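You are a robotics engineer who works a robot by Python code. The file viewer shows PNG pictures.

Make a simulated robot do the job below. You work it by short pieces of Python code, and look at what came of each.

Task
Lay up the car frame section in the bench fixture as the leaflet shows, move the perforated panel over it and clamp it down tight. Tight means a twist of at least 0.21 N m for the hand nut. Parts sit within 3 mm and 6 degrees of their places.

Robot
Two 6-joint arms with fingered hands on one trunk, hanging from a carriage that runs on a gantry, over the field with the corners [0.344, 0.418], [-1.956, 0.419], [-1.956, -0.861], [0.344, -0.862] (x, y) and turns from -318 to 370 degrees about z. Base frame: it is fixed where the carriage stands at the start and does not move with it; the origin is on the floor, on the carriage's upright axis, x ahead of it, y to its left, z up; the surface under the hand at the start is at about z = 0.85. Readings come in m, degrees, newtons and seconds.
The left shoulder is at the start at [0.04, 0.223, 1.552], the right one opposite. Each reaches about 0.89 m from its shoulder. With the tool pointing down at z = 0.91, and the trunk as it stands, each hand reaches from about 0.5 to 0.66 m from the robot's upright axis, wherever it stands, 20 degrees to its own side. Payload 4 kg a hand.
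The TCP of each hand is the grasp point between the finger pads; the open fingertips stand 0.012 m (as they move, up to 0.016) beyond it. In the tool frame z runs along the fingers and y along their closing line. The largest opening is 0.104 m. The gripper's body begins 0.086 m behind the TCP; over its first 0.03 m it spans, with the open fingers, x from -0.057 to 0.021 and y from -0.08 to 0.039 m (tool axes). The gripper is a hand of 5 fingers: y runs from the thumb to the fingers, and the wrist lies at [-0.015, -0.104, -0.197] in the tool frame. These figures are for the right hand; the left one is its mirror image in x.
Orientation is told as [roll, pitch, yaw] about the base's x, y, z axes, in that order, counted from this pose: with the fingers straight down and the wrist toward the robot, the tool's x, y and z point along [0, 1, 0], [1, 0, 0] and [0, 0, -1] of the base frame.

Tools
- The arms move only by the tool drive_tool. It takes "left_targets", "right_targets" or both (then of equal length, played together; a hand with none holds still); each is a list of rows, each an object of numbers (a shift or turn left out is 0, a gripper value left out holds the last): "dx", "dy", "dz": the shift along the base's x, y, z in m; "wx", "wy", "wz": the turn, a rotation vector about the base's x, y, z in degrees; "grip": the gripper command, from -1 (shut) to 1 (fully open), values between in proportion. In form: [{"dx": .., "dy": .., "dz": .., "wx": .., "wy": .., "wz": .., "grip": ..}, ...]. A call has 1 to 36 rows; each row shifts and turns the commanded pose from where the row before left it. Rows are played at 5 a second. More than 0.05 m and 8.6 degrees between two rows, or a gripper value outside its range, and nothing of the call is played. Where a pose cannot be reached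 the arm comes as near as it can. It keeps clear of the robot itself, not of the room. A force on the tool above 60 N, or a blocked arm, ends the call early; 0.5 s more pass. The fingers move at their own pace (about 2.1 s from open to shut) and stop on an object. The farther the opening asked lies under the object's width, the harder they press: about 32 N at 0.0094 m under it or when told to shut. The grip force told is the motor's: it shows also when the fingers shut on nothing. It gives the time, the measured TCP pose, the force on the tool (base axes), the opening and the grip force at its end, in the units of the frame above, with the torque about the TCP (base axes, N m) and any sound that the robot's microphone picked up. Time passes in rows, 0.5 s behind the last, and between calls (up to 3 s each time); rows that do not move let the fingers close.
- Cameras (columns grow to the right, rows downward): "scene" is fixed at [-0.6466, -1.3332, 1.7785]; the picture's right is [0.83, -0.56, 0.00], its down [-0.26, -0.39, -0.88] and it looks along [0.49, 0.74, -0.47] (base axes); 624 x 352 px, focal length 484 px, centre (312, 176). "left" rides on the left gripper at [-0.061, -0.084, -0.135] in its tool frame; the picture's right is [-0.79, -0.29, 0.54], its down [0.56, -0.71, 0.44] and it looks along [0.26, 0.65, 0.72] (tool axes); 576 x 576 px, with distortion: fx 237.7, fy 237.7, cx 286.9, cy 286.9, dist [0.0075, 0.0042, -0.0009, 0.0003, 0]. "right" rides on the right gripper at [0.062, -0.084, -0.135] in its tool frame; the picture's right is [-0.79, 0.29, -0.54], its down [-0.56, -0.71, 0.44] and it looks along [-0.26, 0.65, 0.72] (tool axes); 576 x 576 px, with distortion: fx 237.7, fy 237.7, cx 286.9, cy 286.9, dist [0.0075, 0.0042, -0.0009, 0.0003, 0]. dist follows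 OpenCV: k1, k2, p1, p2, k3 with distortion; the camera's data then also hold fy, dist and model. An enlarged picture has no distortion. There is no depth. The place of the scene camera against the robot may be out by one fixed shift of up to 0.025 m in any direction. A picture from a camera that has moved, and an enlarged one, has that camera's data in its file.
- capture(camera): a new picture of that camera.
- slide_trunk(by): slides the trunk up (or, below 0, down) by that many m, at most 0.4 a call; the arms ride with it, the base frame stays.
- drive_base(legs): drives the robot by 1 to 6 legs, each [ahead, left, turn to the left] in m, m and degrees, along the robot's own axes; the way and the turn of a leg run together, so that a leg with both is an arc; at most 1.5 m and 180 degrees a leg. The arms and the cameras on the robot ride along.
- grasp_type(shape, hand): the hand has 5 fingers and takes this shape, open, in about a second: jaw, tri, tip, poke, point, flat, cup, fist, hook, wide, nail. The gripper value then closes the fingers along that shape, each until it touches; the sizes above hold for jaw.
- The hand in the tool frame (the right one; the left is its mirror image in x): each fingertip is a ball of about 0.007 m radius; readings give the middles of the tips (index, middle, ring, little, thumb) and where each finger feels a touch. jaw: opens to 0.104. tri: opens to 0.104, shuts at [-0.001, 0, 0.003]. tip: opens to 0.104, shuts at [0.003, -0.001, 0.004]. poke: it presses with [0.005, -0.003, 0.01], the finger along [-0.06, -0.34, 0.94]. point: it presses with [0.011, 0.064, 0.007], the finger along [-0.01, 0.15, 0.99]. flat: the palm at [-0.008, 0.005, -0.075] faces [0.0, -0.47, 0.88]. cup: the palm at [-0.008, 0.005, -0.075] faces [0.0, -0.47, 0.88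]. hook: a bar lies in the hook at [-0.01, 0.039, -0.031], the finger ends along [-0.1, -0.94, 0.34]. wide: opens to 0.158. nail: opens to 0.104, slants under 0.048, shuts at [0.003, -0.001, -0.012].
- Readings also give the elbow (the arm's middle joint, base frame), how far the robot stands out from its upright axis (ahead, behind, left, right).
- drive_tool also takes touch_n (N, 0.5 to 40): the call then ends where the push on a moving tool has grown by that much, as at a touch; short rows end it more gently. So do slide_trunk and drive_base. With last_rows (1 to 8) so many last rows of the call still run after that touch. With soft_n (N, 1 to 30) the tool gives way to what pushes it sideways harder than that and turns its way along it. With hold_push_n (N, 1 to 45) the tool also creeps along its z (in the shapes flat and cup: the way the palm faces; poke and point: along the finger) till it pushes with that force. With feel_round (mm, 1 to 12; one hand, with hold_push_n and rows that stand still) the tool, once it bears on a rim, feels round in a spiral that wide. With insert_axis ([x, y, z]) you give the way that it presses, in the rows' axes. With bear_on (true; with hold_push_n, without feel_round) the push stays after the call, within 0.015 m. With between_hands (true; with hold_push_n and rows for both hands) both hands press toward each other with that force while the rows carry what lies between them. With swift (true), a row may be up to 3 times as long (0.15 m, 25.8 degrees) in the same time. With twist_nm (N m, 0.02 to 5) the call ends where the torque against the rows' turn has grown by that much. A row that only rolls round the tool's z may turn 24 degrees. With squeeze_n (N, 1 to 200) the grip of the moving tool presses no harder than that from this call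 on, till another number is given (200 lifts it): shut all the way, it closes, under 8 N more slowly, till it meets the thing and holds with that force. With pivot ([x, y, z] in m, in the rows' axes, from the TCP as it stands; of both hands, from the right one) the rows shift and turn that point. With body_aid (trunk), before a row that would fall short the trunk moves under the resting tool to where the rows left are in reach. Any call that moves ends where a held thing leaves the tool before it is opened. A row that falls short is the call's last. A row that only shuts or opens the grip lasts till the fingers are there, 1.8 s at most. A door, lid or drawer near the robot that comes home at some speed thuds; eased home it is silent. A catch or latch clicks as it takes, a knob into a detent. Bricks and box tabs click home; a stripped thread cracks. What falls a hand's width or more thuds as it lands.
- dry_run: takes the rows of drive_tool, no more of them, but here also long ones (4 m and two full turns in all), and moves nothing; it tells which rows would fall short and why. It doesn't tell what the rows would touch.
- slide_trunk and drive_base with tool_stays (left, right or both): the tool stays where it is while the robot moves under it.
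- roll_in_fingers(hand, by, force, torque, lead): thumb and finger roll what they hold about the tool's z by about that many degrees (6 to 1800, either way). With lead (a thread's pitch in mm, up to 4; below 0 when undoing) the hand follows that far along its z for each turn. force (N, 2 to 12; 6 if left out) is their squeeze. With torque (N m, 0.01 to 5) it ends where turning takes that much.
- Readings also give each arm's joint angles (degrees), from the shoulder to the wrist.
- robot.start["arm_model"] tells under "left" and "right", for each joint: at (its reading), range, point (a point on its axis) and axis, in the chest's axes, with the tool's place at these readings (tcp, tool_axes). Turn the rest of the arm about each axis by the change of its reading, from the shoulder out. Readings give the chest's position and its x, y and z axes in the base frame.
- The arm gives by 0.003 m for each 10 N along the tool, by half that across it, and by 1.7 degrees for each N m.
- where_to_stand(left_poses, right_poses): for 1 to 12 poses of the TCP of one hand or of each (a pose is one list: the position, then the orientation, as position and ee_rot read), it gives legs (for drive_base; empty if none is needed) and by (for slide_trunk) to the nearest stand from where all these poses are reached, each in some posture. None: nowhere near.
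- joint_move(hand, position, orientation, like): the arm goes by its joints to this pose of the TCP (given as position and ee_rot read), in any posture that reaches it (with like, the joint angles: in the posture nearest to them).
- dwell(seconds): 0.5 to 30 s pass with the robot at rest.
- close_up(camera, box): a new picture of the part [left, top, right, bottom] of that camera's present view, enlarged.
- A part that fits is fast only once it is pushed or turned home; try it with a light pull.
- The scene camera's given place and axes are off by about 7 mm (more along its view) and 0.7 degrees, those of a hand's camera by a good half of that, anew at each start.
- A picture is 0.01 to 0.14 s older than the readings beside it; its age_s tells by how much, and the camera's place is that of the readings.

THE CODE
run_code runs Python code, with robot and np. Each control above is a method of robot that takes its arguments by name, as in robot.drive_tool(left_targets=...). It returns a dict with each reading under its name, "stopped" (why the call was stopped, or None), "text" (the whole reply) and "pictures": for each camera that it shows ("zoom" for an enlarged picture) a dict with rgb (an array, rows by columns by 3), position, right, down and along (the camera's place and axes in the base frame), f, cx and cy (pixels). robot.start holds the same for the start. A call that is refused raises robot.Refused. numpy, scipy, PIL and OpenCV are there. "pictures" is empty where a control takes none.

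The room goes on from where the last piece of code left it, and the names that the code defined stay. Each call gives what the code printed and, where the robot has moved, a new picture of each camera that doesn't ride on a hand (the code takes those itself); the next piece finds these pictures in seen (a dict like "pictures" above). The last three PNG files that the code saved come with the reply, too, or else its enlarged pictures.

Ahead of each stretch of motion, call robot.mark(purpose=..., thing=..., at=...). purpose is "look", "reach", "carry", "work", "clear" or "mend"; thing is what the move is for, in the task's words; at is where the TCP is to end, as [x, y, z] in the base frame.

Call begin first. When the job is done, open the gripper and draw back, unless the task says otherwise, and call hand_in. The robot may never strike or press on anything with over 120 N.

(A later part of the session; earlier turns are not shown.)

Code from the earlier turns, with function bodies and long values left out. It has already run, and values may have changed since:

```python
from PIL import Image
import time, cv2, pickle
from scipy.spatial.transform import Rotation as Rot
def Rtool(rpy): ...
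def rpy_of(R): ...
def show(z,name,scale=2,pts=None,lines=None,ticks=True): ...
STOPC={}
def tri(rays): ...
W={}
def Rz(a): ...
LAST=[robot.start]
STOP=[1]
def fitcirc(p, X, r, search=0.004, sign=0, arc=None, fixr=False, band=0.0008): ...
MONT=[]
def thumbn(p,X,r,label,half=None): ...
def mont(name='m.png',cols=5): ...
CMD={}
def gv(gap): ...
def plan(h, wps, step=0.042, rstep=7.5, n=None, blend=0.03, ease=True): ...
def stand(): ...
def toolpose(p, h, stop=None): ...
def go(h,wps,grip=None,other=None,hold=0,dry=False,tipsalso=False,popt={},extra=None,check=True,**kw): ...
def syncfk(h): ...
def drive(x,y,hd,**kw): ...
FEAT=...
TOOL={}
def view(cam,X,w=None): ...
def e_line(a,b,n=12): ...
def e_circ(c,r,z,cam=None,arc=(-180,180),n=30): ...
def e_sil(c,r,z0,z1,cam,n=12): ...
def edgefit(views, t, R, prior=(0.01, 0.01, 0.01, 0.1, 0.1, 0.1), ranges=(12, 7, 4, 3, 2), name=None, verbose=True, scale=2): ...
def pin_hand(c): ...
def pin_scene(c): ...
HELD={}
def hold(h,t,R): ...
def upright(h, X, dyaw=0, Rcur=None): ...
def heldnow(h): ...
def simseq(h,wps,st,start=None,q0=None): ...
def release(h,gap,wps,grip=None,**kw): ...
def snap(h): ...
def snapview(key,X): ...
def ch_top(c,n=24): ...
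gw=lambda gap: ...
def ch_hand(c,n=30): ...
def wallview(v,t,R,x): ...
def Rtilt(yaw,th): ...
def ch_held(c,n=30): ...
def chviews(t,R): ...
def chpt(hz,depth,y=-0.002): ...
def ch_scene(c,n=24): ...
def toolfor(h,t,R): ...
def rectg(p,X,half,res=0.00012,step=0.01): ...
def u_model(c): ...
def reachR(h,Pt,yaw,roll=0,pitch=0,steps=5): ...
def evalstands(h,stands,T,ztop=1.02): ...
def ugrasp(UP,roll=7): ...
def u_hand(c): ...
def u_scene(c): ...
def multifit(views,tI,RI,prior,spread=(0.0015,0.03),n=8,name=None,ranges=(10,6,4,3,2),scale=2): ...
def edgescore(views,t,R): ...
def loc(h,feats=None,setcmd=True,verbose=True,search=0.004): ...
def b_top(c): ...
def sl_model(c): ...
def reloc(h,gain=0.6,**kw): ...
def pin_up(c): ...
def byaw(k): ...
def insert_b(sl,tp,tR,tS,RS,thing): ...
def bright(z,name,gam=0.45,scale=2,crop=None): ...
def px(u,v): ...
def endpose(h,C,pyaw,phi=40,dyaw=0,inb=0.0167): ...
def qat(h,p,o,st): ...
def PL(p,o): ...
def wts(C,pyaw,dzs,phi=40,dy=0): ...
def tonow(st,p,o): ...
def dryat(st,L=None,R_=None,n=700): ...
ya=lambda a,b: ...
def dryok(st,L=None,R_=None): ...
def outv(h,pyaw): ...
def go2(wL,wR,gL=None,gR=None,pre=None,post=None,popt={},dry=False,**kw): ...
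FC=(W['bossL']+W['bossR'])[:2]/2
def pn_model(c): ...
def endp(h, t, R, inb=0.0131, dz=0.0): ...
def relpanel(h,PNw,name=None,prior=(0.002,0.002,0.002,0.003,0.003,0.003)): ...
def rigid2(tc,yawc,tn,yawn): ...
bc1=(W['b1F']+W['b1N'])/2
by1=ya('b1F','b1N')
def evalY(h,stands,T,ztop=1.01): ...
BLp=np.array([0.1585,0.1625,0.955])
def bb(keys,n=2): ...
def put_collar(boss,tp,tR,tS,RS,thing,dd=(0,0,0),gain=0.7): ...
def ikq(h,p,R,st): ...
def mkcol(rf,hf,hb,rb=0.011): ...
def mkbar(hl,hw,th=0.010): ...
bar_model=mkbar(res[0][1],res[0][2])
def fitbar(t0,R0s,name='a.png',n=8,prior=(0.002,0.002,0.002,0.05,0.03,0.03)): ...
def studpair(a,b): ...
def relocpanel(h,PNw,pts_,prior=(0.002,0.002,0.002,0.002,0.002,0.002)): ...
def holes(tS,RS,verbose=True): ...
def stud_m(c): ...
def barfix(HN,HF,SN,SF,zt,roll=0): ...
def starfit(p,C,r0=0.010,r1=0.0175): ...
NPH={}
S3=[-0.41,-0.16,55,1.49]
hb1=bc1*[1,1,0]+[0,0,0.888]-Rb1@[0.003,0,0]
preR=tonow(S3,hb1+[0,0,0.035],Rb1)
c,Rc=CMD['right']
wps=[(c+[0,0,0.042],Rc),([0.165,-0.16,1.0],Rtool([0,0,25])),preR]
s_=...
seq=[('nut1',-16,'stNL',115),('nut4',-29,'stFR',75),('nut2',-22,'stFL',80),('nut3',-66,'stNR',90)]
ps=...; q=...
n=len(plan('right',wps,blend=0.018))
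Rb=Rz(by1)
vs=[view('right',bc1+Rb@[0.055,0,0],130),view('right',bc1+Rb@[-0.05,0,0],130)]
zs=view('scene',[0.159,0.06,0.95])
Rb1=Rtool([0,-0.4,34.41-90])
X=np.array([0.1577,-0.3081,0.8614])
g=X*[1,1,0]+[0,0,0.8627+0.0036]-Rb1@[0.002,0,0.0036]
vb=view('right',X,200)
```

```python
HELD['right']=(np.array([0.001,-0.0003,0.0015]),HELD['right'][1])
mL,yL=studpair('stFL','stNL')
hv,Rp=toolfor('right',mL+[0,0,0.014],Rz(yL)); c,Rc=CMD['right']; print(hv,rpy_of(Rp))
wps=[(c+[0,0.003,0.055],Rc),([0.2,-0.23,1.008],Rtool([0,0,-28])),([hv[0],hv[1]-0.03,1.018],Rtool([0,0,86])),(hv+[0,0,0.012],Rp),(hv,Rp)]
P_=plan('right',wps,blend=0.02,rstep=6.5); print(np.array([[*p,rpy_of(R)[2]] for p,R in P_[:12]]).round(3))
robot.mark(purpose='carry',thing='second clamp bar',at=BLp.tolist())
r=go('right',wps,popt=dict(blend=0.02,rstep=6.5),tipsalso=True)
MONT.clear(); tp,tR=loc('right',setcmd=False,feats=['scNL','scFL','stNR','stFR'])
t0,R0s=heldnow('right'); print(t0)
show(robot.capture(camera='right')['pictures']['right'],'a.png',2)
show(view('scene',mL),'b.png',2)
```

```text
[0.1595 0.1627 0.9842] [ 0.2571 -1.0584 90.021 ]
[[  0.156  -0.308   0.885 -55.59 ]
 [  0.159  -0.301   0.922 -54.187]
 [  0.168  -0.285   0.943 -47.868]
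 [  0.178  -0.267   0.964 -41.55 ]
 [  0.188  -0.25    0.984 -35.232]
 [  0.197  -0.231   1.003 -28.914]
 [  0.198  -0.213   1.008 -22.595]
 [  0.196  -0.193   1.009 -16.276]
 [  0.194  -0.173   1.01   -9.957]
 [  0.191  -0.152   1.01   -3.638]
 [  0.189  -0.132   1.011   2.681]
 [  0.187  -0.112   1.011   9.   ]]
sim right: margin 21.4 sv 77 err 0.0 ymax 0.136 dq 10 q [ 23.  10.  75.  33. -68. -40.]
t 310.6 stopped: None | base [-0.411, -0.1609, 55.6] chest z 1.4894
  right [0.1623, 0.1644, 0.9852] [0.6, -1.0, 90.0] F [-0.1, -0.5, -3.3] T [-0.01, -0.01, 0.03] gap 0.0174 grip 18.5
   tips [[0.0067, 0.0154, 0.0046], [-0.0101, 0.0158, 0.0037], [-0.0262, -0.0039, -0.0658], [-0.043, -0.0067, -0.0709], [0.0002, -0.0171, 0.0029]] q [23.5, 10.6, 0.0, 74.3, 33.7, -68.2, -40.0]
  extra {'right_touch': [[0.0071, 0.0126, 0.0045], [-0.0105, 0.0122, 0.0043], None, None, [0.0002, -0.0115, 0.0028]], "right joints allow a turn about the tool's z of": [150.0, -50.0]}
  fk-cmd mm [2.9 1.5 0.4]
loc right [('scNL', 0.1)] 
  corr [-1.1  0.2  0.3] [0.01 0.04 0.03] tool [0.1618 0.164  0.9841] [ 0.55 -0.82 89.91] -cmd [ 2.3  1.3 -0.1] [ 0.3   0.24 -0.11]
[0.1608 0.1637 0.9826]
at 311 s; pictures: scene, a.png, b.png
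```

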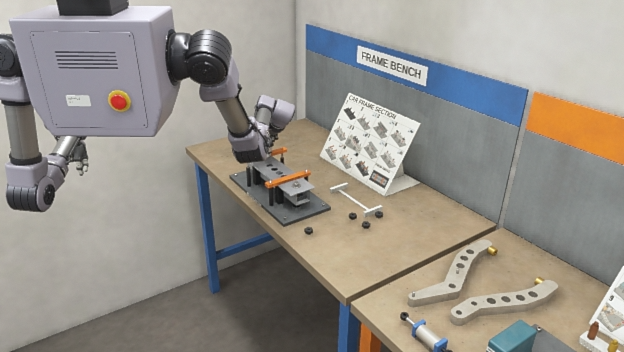

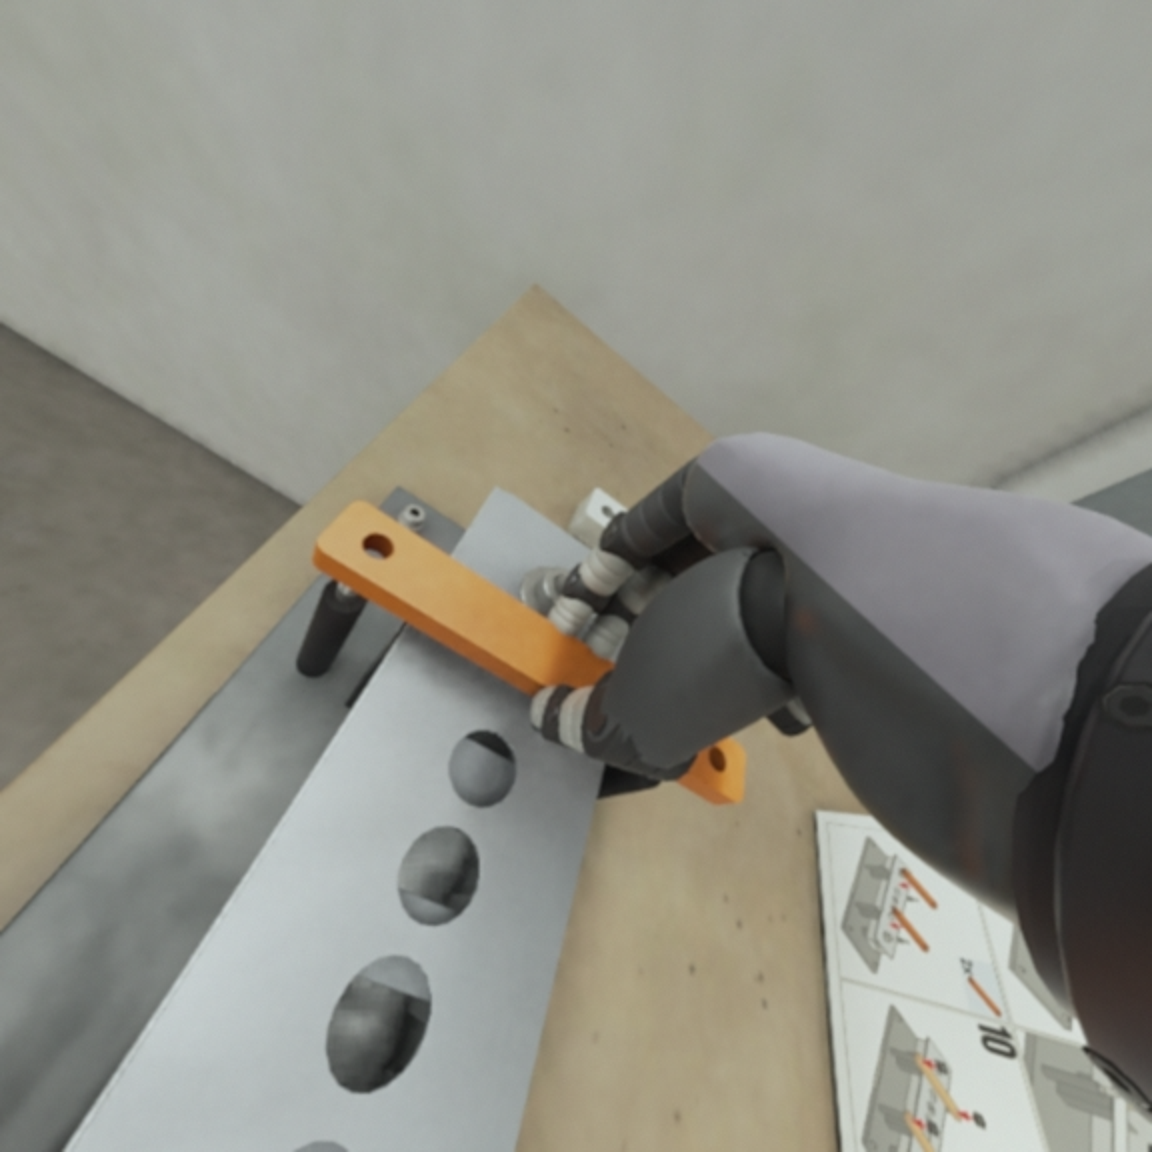

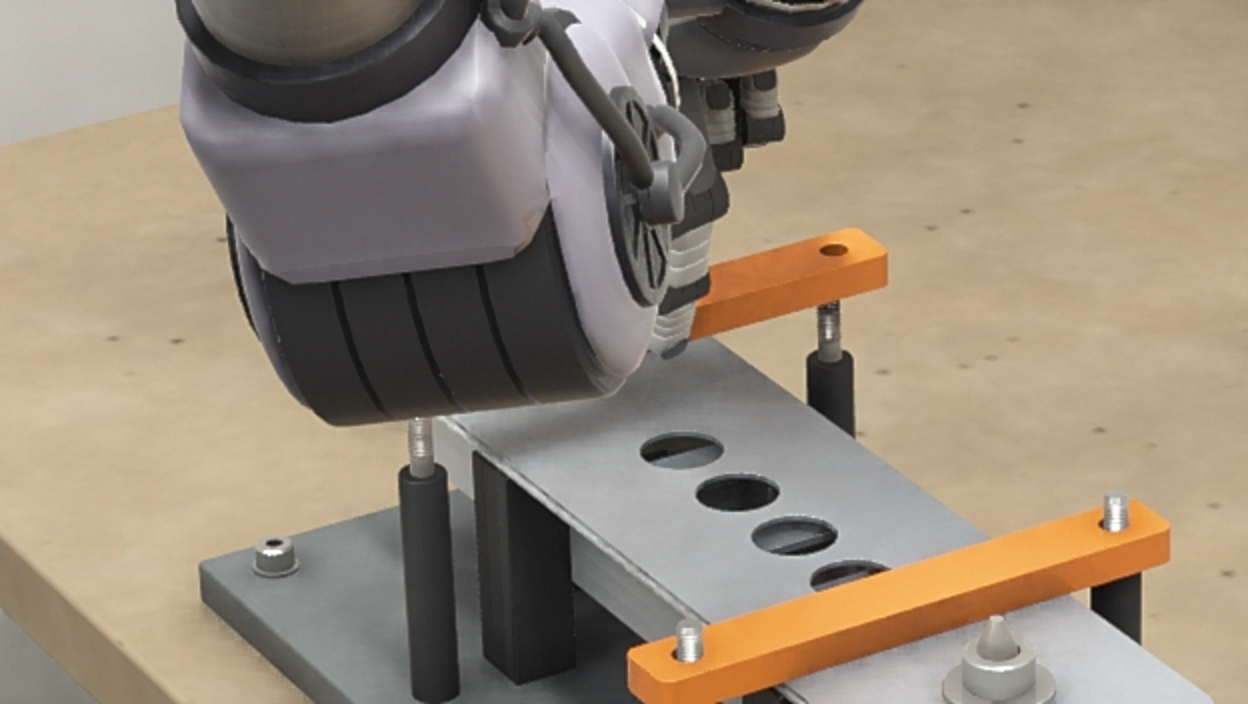

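```python
def pn_vis(c):
    return [e_line([sx*0.05,-0.065,0],[sx*0.05,0.065,0],50) for sx in (-1,1)]+[e_circ((0,y),0.0133,0,None,n=36) for y in (-0.0525,-0.0175,0.0175,0.0525)]
PNW=(np.array([0.1592,0.0775,0.9460]),Rz(0.13))
edgefit([(view('scene',[*FC,0.946],70),pn_vis)],*PNW,prior=(0.001,0.001,0.0002,1e-3,1e-3,0.005),ranges=(4,3,2))
def locp(h,name=None,pts_=((0,0.035,0),(0,-0.03,0))):
    s=STOP[0]; vs=[view(h,PNW[0]+np.array(d),190) for d in pts_]
    t,R=edgefit([(v,pn_vis) for v in vs],*PNW,prior=(0.002,0.002,0.002,0.002,0.002,0.002),ranges=(12,7,4,3,2),name=name,scale=1)
    D=PNW[1]@R.T; pos=vs[0]['position']; newpos=PNW[0]+D@(pos-t); sc=STOPC.get((h,s),np.zeros(6)).copy()
    STOPC[(h,s)]=np.r_[sc[:3]+newpos-pos,Rot.from_matrix(D@Rot.from_rotvec(sc[3:]).as_matrix()).as_rotvec()]
    TOOL[h]=toolpose(robot.capture(camera=h)['pictures'][h],h,s); print('locp',(STOPC[(h,s)][:3]*1e3).round(1),np.degrees(STOPC[(h,s)][3:]).round(2),'tool',TOOL[h][0],rpy_of(TOOL[h][1]).round(2)); return TOOL[h]
tp,tR=locp('right',name='a.png')
def holesL(t0,pit=0.0):
    X=t0+[0.075,0,0]; zh=view('right',X,96); zs=view('scene',X,52); MONT.clear()
    for it in range(2):
        Ch,rh,qh=fitcirc(zh,X,0.00475,search=0.003,sign=1,band=0.0006); Cs,rs,qs=fitcirc(zs,X,0.00475,search=0.003,sign=1,band=0.0008)
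        rays=[(p['position'],(C-p['position'])/np.linalg.norm(C-p['position'])) for p,C in ((zh,Ch),(zs,Cs))]; X=tri(rays)
    print('far',X,'r',round(rh*1e3,2),round(rs*1e3,2),'miss',round(np.linalg.norm(np.cross(X-rays[0][0],rays[0][1]))*2e3,2)); thumbn(zh,Ch,rh,'h'); thumbn(zs,Cs,rs,'s')
    Y=X-[0.15,0,0.15*np.radians(pit)]; zh=view('right',Y,96); Cn,rn,qn=fitcirc(zh,Y,0.00475,search=0.003,sign=1,band=0.0006); thumbn(zh,Cn,rn,'n'); mont()
    print('near',Cn,'r',round(rn*1e3,2),'dist',np.linalg.norm(Cn-X)); return Cn,X
HN,HF=holesL(heldnow('right')[0],pit=-0.4)
edgefit([(view('right',W['stNL']-[0,0,0.05],110),stud_m)],np.array([*W['stNL'][:2],0.945]),np.eye(3),prior=(0.001,0.001,0.001,1e-4,1e-4,1e-4),ranges=(8,4,3))
for k in ('stNL','stFL'):
    edgefit([(view('scene',W[k]-[0,0,0.04],52),stud_m)],np.array([*W[k][:2],0.945]),np.eye(3),prior=(0.001,0.001,0.001,1e-4,1e-4,1e-4),ranges=(8,4,3)); print(W[k])
```

```text
fit t [0.1593 0.0776 0.946 ] rpy [ 0.    0.02 -0.05] inl ['220/244'] sd [0.17 0.31 0.18] [0.04 0.03 0.05]
fit t [0.159  0.0789 0.945 ] rpy [-0.01  0.18  0.06] inl ['109/135', '93/128'] sd [0.02 0.02 0.06] [0.07 0.06 0.03]
locp [-1.5 -1.2  1.1] [ 0.02 -0.15  0.1 ] tool [0.1618 0.1626 0.9852] [ 0.37 -0.83 89.99]
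far [0.236  0.1619 0.984 ] r 4.84 4.79 miss 0.19
near [0.0861 0.1621 0.9851] r 4.73 dist 0.14991448946857155
fit t [0.0836 0.1632 0.9448] rpy [ 0. -0. -0.] inl ['47/52'] sd [0.03 0.15 0.36] [0.01 0.01 0.01]
fit t [0.0842 0.1632 0.946 ] rpy [-0. -0.  0.] inl ['35/52'] sd [0.39 0.8  0.46] [0.01 0.01 0.01]
[0.0835 0.1625 0.9687]
fit t [0.2338 0.1629 0.9459] rpy [ 0.  0. -0.] inl ['19/52'] sd [0.46 0.77 0.45] [0.01 0.01 0.01]
[0.2335 0.1624 0.9687]
at 311 s; pictures: a.png, m.png
```

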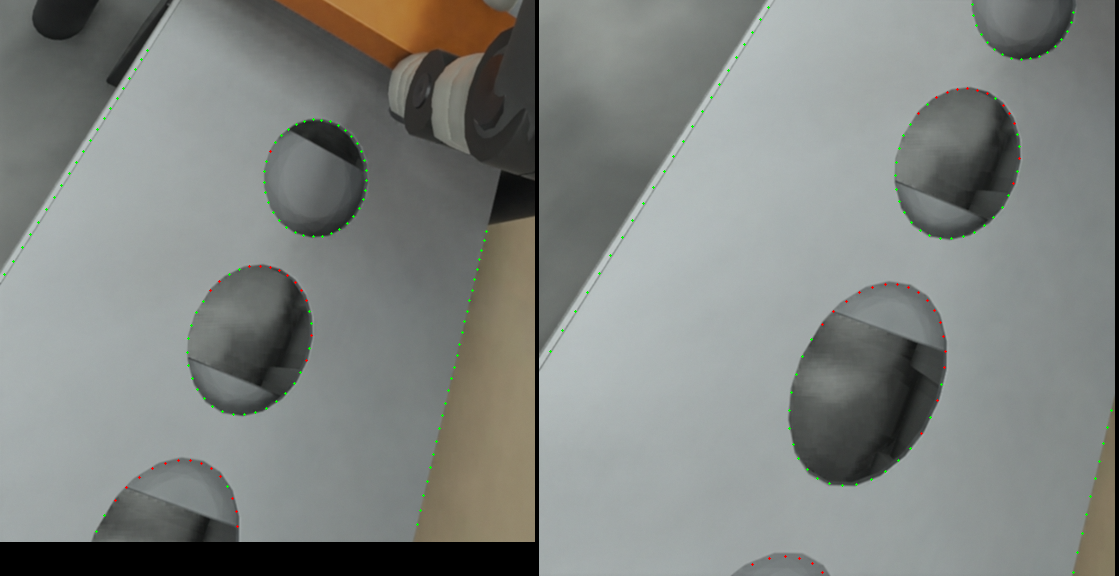

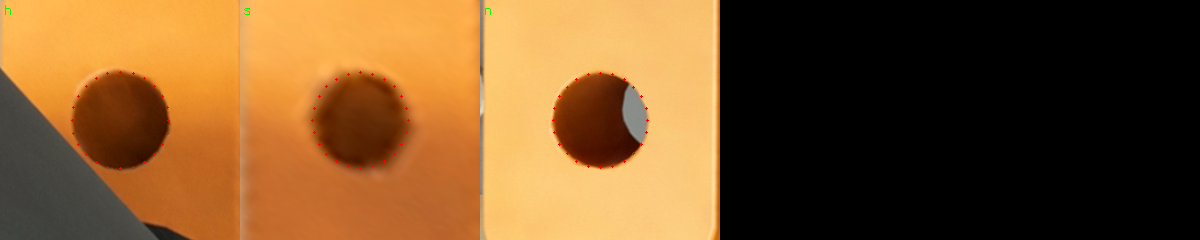

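```python
raw=robot.capture(camera='right')['pictures']['right']
print(vb['f'],vb['cx'],vb['cy'])
s_=vb['f']/237.7
vn=view('right',TOOL['right'][0]+TOOL['right'][1]@[0.001,0,0.001],200); print(vn['f'],vn['cx'],vn['cy'])
M=np.float32([[1,0,vb['cx']-vn['cx']],[0,1,vb['cy']-vn['cy']]])
a=np.asarray(vb['rgb']).astype('uint8'); b=cv2.warpAffine(np.asarray(vn['rgb']).astype('uint8'),M,(576,576))
ea=cv2.Canny(a,30,70); eb=cv2.Canny(b,30,70); im=np.zeros((576,576,3),'uint8'); im[...,0]=ea; im[...,1]=eb
Image.fromarray(im).resize((1152,1152),Image.NEAREST).save('a.png')
```

```text
685.7 290.5 161.0
685.4 296.4 158.1
at 311 s; pictures: a.png
```

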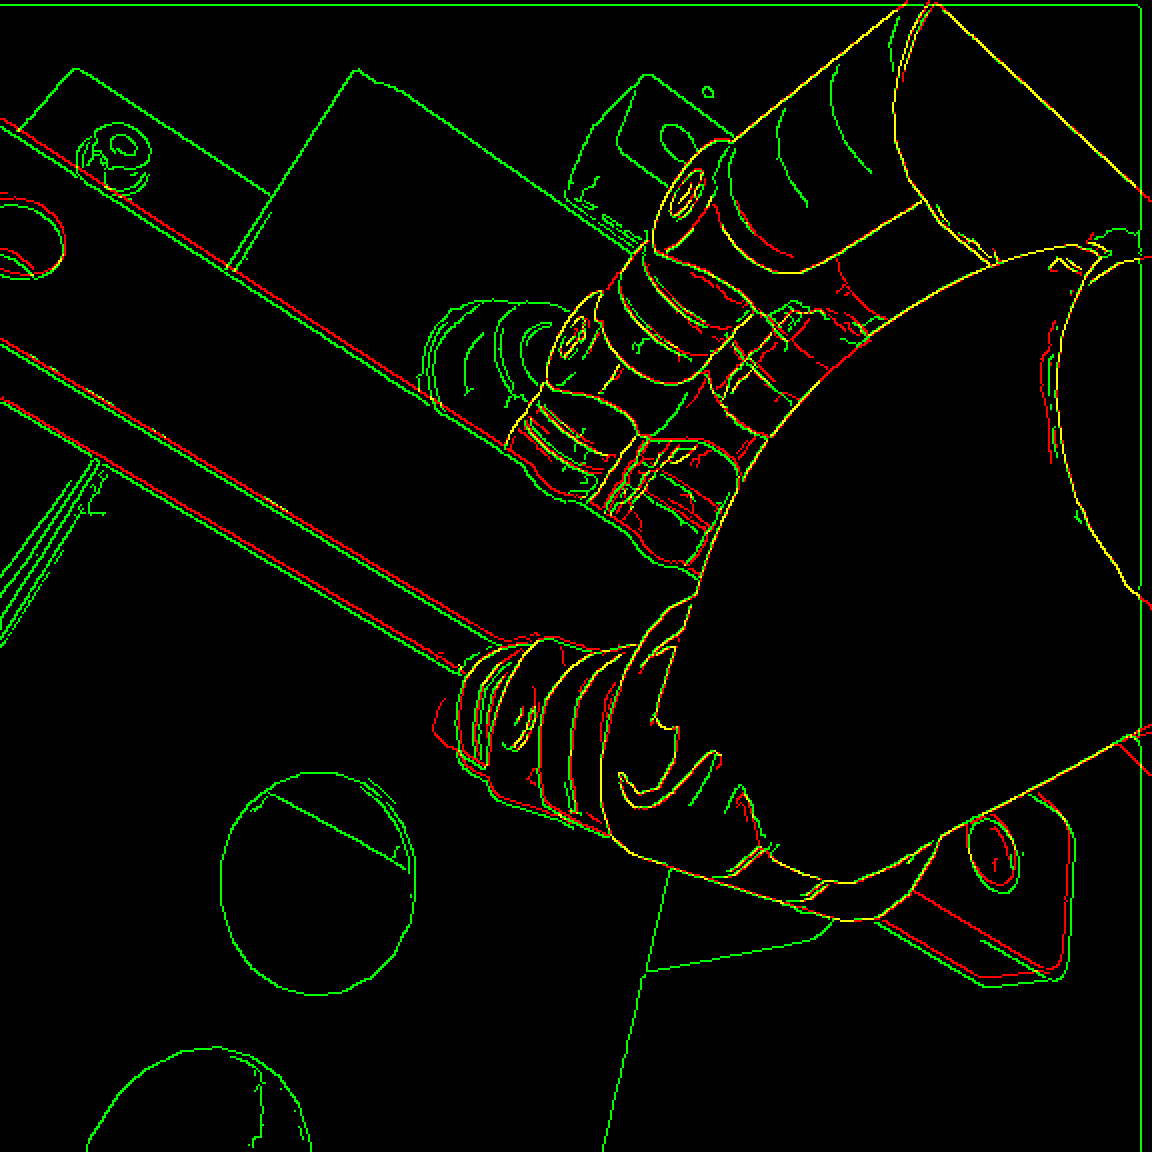

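```python
HN=np.array([0.0861,0.1626,0.9843]); SN,SF=np.array([0.0837,0.1630]),np.array([0.2337,0.1627])
p1,R1=barfix(HN,HF,SN,SF,0.9812,roll=0)
r=go('right',[(p1,R1)],popt=dict(step=0.003,rstep=1))
MONT.clear(); loc('right',setcmd=False,feats=['scNL'],verbose=False); tp,tR=locp('right')
HN,HF=holesL(np.array([0.1587,0.1628,0.9812]),pit=0)
edgefit([(view('right',W['stNL']-[0,0,0.05],110),stud_m)],np.array([*W['stNL'][:2],0.945]),np.eye(3),prior=(0.001,0.001,0.001,1e-4,1e-4,1e-4),ranges=(8,4,3))
show(view('right',HN,96),'a.png',1)
```

```text
shift [-2.3  0.6 -3. ] dyaw 0.14 pitch -0.10
sim right: margin 21.1 sv 117 err 0.0 ymax 0.137 dq 1 q [ 23.  10.  75.  33. -68. -40.]
t 311.5 stopped: None | base [-0.411, -0.161, 55.6] chest z 1.4894
  right [0.1587, 0.1636, 0.9813] [0.6, -1.0, 90.0] F [0.1, 0.5, -3.5] T [-0.01, 0.03, 0.02] gap 0.0174 grip 18.5
  extra {'right_touch': [[0.0065, 0.0112, 0.0038], [-0.0096, 0.0127, 0.0053], None, None, [0.0002, -0.0114, 0.0026]], "right joints allow a turn about the tool's z of": [150.0, -50.0]}
  fk-cmd mm [ 1.8  0.4 -0.2]
fit t [0.1596 0.0777 0.9463] rpy [0.09 0.16 0.17] inl ['110/134', '95/125'] sd [0.02 0.02 0.06] [0.07 0.06 0.03]
locp [-1.6 -0.5 -0.9] [-0.12 -0.14 -0.02] tool [0.1581 0.1625 0.982 ] [ 0.41 -0.82 90.  ]
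far [0.2322 0.1618 0.98  ] r 4.81 4.74 miss 0.2
near [0.0821 0.1638 0.98  ] r 4.85 dist 0.1501568527317291
fit t [0.0837 0.1631 0.945 ] rpy [ 0. -0. -0.] inl ['49/52'] sd [0.03 0.15 0.34] [0.01 0.01 0.01]
at 312 s; pictures: scene, m.png, a.png
```

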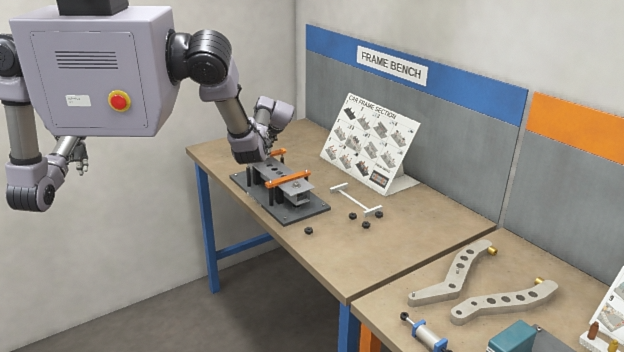

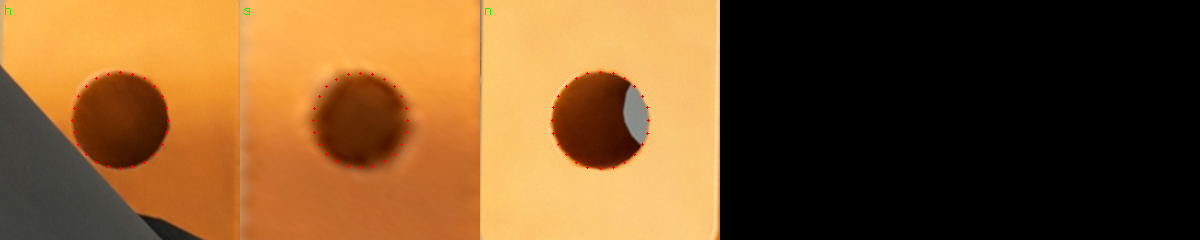

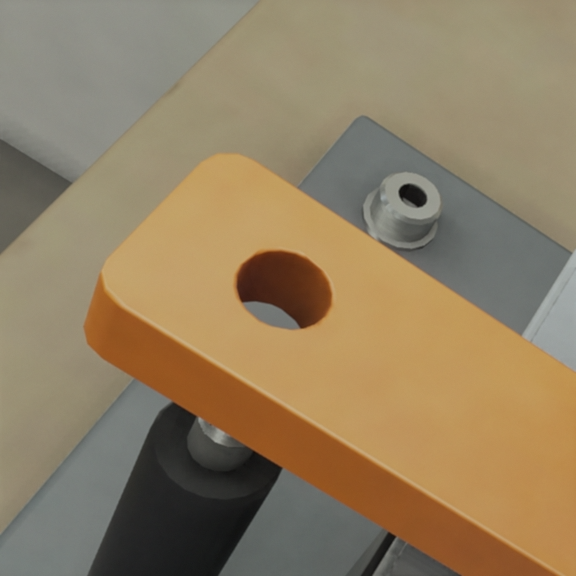

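```python
HN=np.array([0.0821,0.1635,0.9803]); HF=np.array([0.2322,0.1619,0.980])
p1,R1=barfix(HN,HF,SN,SF,0.9798,roll=0)
r=go('right',[(p1,R1)],popt=dict(step=0.003,rstep=1))
MONT.clear(); loc('right',setcmd=False,feats=['scNL'],verbose=False); tp,tR=locp('right')
HN,HF=holesL(np.array([0.1587,0.1628,0.980]),pit=0)
edgefit([(view('right',W['stNL']-[0,0,0.05],110),stud_m)],np.array([*W['stNL'][:2],0.945]),np.eye(3),prior=(0.001,0.001,0.001,1e-4,1e-4,1e-4),ranges=(8,4,3))
show(view('right',HN,96),'a.png',1)
```

```text
shift [ 1.5  0.1 -0.3] dyaw 0.50 pitch -0.11
sim right: margin 21.3 sv 116 err 0.0 ymax 0.137 dq 1 q [ 23.  10.  75.  34. -68. -41.]
t 312.2 stopped: None | base [-0.411, -0.161, 55.6] chest z 1.4894
  right [0.1614, 0.165, 0.9806] [-0.1, -1.0, 90.7] F [-0.8, -0.9, -3.9] T [0.01, -0.04, -0.02] gap 0.0174 grip 18.3
  extra {'right_touch': [[0.0063, 0.0114, 0.0041], [-0.0099, 0.012, 0.0032], None, None, [0.0, -0.0121, 0.0036]], "right joints allow a turn about the tool's z of": [140.0, -50.0]}
  fk-cmd mm [ 1.6  1.3 -0.7]
fit t [0.1592 0.0784 0.9451] rpy [0.09 0.18 0.08] inl ['112/134', '95/122'] sd [0.02 0.02 0.06] [0.07 0.06 0.03]
locp [-1.9 -1.6  0. ] [-0.13 -0.14  0.09] tool [0.16   0.1632 0.9814] [-0.21 -0.93 90.82]
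far [0.2341 0.1638 0.9808] r 4.85 4.76 miss 0.22
near [0.0843 0.1612 0.9808] r 4.74 dist 0.1498900657128919
fit t [0.0836 0.1631 0.9449] rpy [ 0. -0. -0.] inl ['48/52'] sd [0.03 0.15 0.34] [0.01 0.01 0.01]
at 312 s; pictures: scene, m.png, a.png
```

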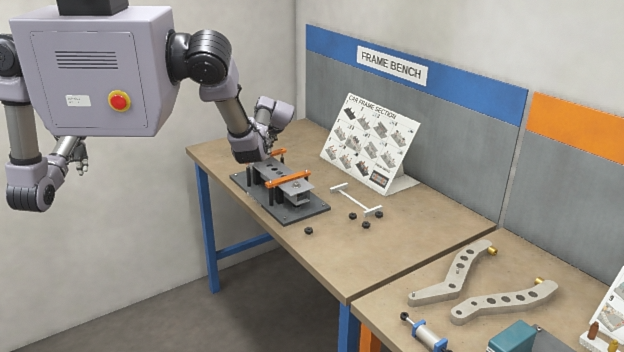

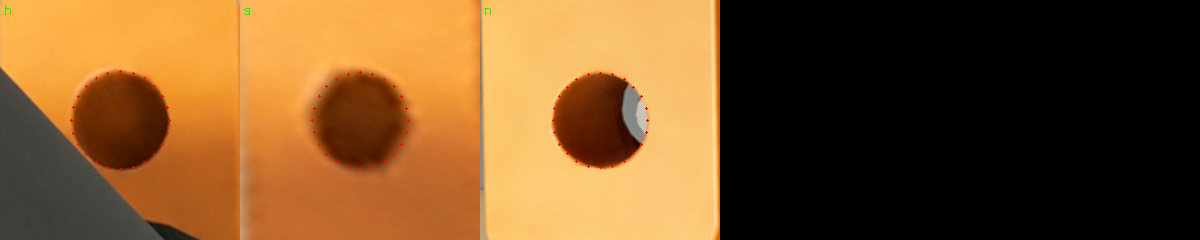

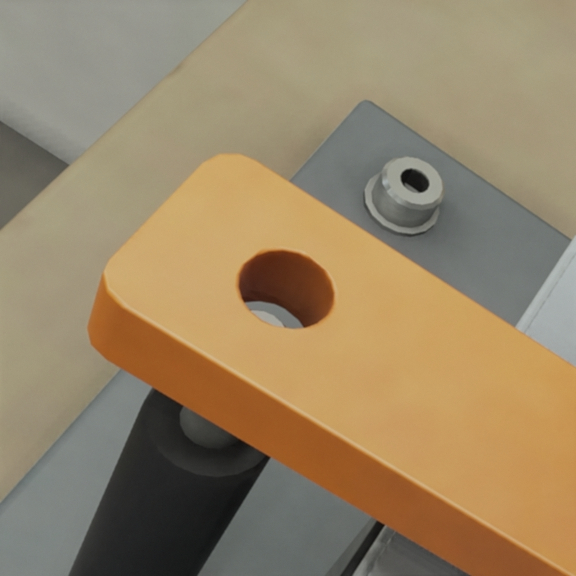

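```python
c,Rc=CMD['right']; Rn=Rz(-0.35)@Rc
r=go('right',[(c+[-0.0003,0,-0.0005],Rn),(c+[-0.0003,0,-0.0065],Rn)],popt=dict(step=0.002,blend=0.0003,rstep=0.4),touch_n=3)
MONT.clear(); loc('right',setcmd=False,feats=['scNL'],verbose=False); tp,tR=locp('right')
HN,HF=holesL(np.array([0.1587,0.1628,0.974]),pit=0)
show(view('right',HN,96),'a.png',1); show(view('scene',mL,104),'b.png',1)
```

```text
sim right: margin 21.1 sv 114 err 0.0 ymax 0.138 dq 1 q [ 23.  10.  73.  34. -67. -41.]
t 313.7 stopped: None | base [-0.411, -0.161, 55.6] chest z 1.4894
  right [0.1608, 0.1632, 0.9742] [0.2, -1.0, 90.6] F [0.2, 0.6, -3.6] T [0.04, 0.02, -0.04] gap 0.0174 grip 18.6
  extra {'right_touch': [[0.0075, 0.0121, 0.0044], [-0.0095, 0.0124, 0.0041], None, None, [-0.0004, -0.0125, 0.0032]], "right joints allow a turn about the tool's z of": [140.0, -50.0]}
  fk-cmd mm [ 0.9  0.4 -0.8]
fit t [0.1593 0.078  0.9453] rpy [0.09 0.15 0.08] inl ['104/131', '87/114'] sd [0.02 0.02 0.06] [0.07 0.06 0.03]
locp [-2.3 -0.3  0.7] [-0.09 -0.1   0.09] tool [0.1591 0.1626 0.975 ] [ 0.12 -0.93 90.72]
far [0.2332 0.1628 0.9745] r 4.86 4.82 miss 0.1
near [0.0834 0.161  0.9745] r 4.75 dist 0.14972822648541761
at 314 s; pictures: scene, m.png, a.png, b.png
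```

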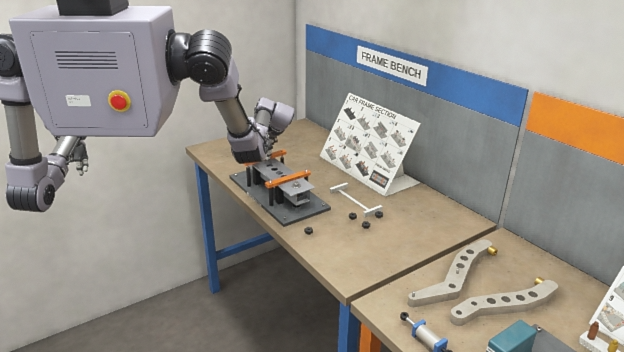

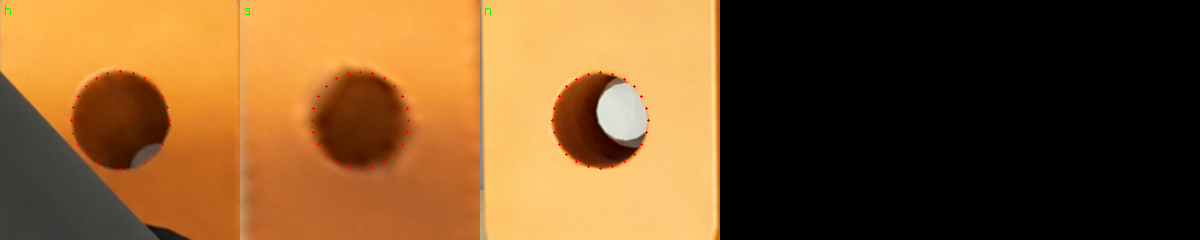

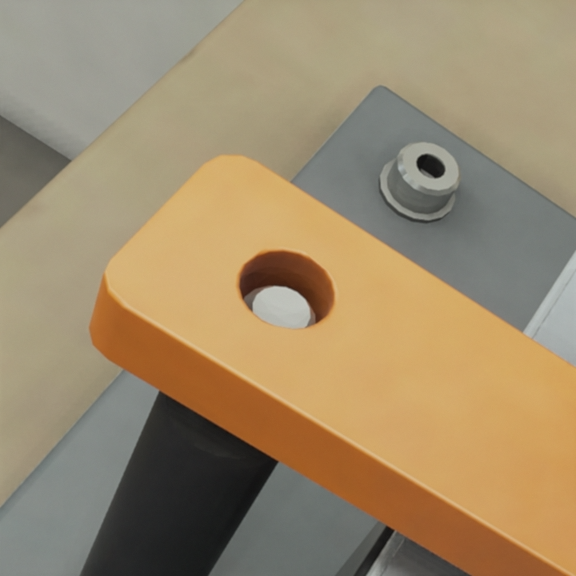

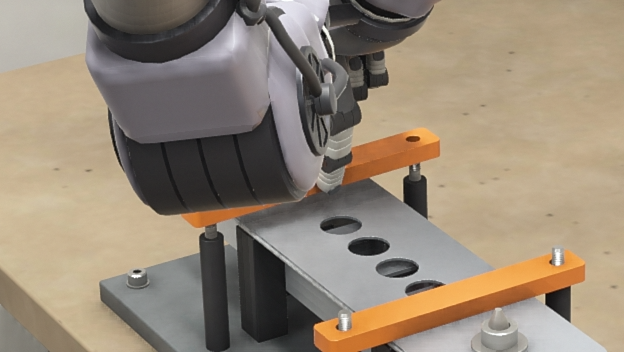

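```python
c,Rc=CMD['right']
r=go('right',[(c+[0,0.0002,-(0.974-0.9565)-0.0005],None)],popt=dict(step=0.003),touch_n=6,extra=[{},{}])
z=view('right',[0.12,0.175,0.955],200); show(z,'a.png',2); zs=view('scene',mL-[0,0,0.01],80); show(zs,'b.png',2)
```

```text
sim right: margin 20.7 sv 107 err 0.0 ymax 0.139 dq 1 q [ 23.  10.  70.  34. -64. -43.]
t 315.9 stopped: None | base [-0.411, -0.161, 55.6] chest z 1.4894
  right [0.1608, 0.1637, 0.9576] [0.1, -1.1, 90.6] F [-1.2, -0.1, 0.3] T [0.01, 0.02, 0.02] gap 0.017 grip 18.3
  extra {'left_mean force': [0.11, -0.16, 0.25], 'right_mean force': [-0.3, -0.46, -0.48], 'right_touch': [[0.0069, 0.0117, 0.0041], [-0.0099, 0.0118, 0.0032], None, None, [-0.0001, -0.0119, 0.0026]], "right joints allow a turn about the tool's z of": [140.0, -40.0]}
  fk-cmd mm [1.5 0.6 1.7]
at 316 s; pictures: scene, a.png, b.png
```

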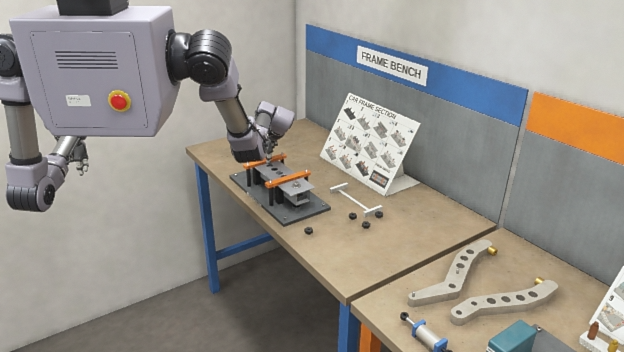

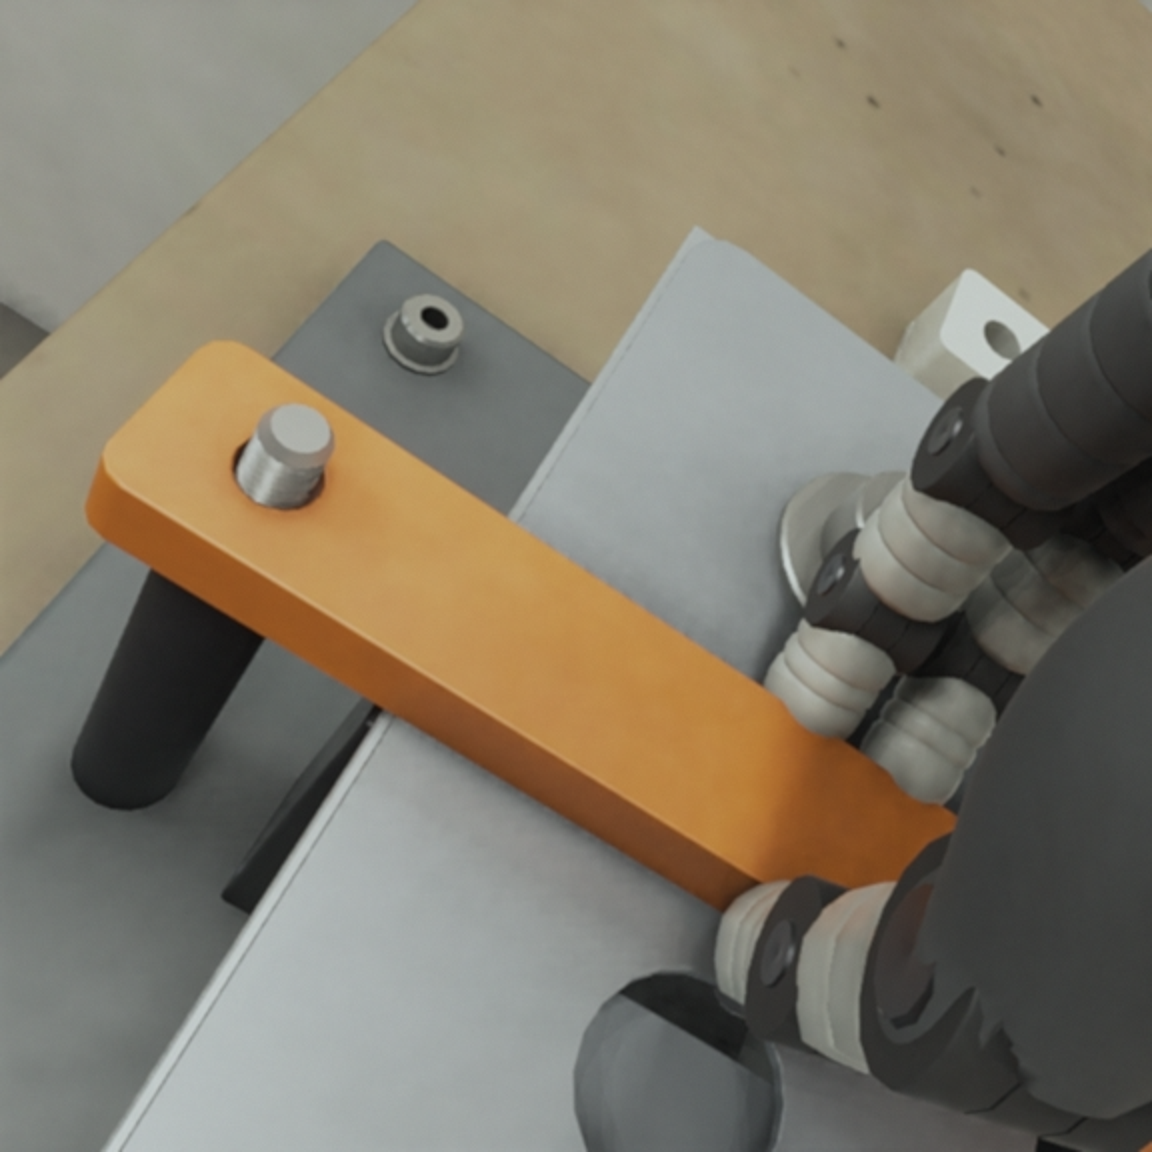

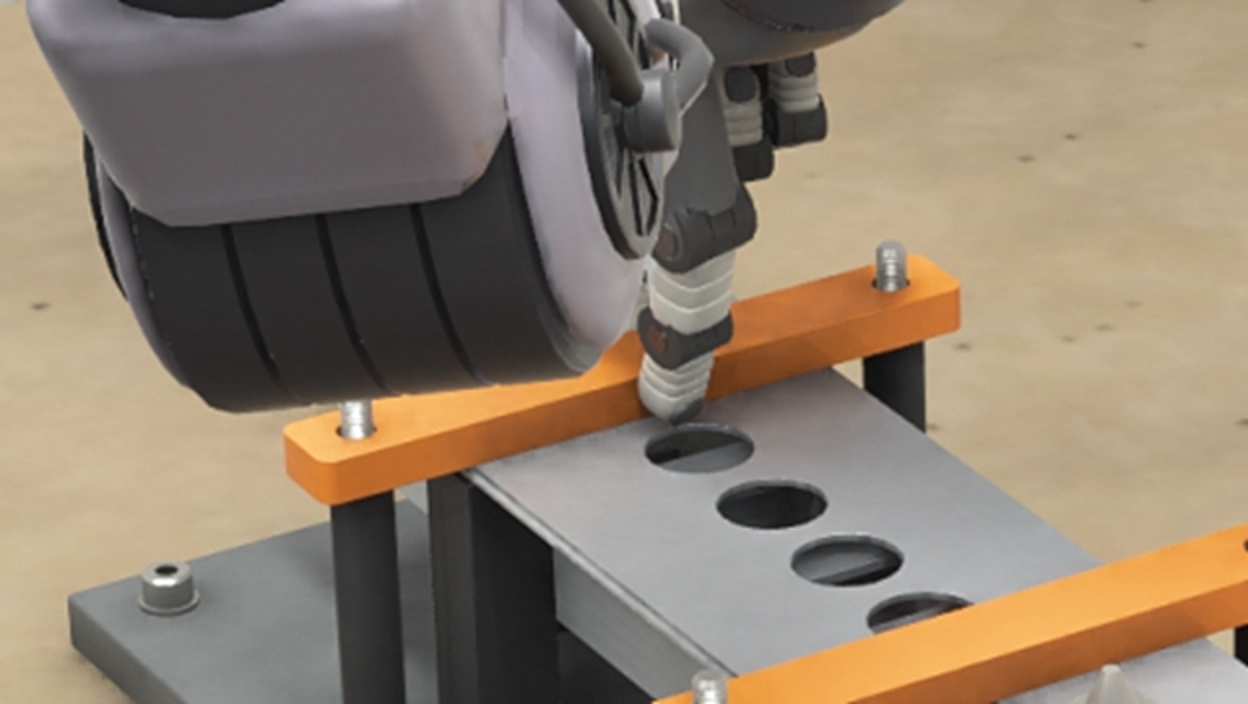

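```python
c,Rc=CMD['right']; k='nut2'; yw=NPH[k]+30-60
Rn_=Rtool([0,0,yw]); hn=W[k]*[1,1,0]+[0,0,0.895]-Rn_@[0.003,0,0]
robot.mark(purpose='reach',thing='hand nut',at=hn.tolist())
r=release('right',0.027,[(c+[0,-0.002,0.035],Rc),([0.20,0.07,1.02],Rtool([0,0,62]))],popt=dict(blend=0.012))
r=robot.grasp_type(shape='tip',hand='right'); LAST[0]=r; STOP[0]+=1; print(r['right_fingertips'])
r=go('right',[([0.27,-0.13,0.995],Rtool([0,0,0])),(hn+[0,0,0.025],Rn_),(hn,Rn_)],grip=gv(0.040),popt=dict(blend=0.025),tipsalso=True)
FEAT.pop(k,None)
for s_ in ('stNL','stFL','stFR','stNR'): pass
tp,tR=reloc('right')
z=view('right',W[k]-[0,0,0.004],110); show(z,'a.png',2)
C,rr,q=fitcirc(z,W[k],0.0042,sign=1,band=0.0005); print(C,rr,q,W[k]); print(starfit(z,C))
show(view('scene',[0.159,0.06,0.95]),'b.png',2)
```

```text
sim right: margin 21.2 sv 116 err 0.0 ymax 0.136 dq 9 q [ 10.  19.  94.  23. -67.  -5.]
t 318.7 stopped: None | base [-0.411, -0.1609, 55.6] chest z 1.4894
  right [0.2022, 0.0701, 1.0205] [0.0, -0.1, 61.9] F [0.8, 0.3, -0.4] T [-0.02, -0.03, 0.01] gap 0.0283 grip 0.1
  extra {"right joints allow a turn about the tool's z of": [160.0, -100.0]}
[[0.0103, 0.0569, 0.003], [-0.0094, -0.0043, -0.0442], [-0.0268, -0.0072, -0.0563], [-0.0429, -0.0112, -0.0624], [-0.0001, -0.0574, 0.0017]]
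sim right: margin 31.1 sv 118 err 0.0 ymax 0.044 dq 9 q [ -8.  31.  74.  -7. -60.  87.]
t 322.8 stopped: None | base [-0.411, -0.161, 55.6] chest z 1.4894
  right [0.2879, -0.2241, 0.8953] [0.2, 0.3, -22.1] F [0.2, -0.9, 0.1] T [0.0, -0.01, 0.0] gap 0.0403 grip 0.0
   tips [[0.0077, 0.0261, 0.0033], [-0.01, -0.0045, -0.0465], [-0.0263, -0.0068, -0.0551], [-0.0419, -0.0099, -0.0607], [0.0001, -0.0281, 0.0029]] q [-8.1, 31.4, 0.0, 73.3, -6.4, -59.4, 87.2]
  extra {"right joints allow a turn about the tool's z of": [80.0, -60.0]}
  fk-cmd mm [ 1.7  0.6 -0.6]
loc right [('scFR', 0.0)] 
  corr [-1.5  1.4  0.1] [0.03 0.03 0.01] tool [ 0.2867 -0.2229  0.8952] [  0.39   0.24 -22.14] -cmd [1.1 0.2 0.2] [ 0.39  0.24 -0.14]
[ 0.2869 -0.2198  0.8681] 0.0043585289857717225 0.026077471630893415 [ 0.2868 -0.2203  0.8681]
(np.float64(7.446066877014635), np.float64(8.0), np.float64(0.013750000000000002), 0.0011)
at 323 s; pictures: scene, a.png, b.png
```

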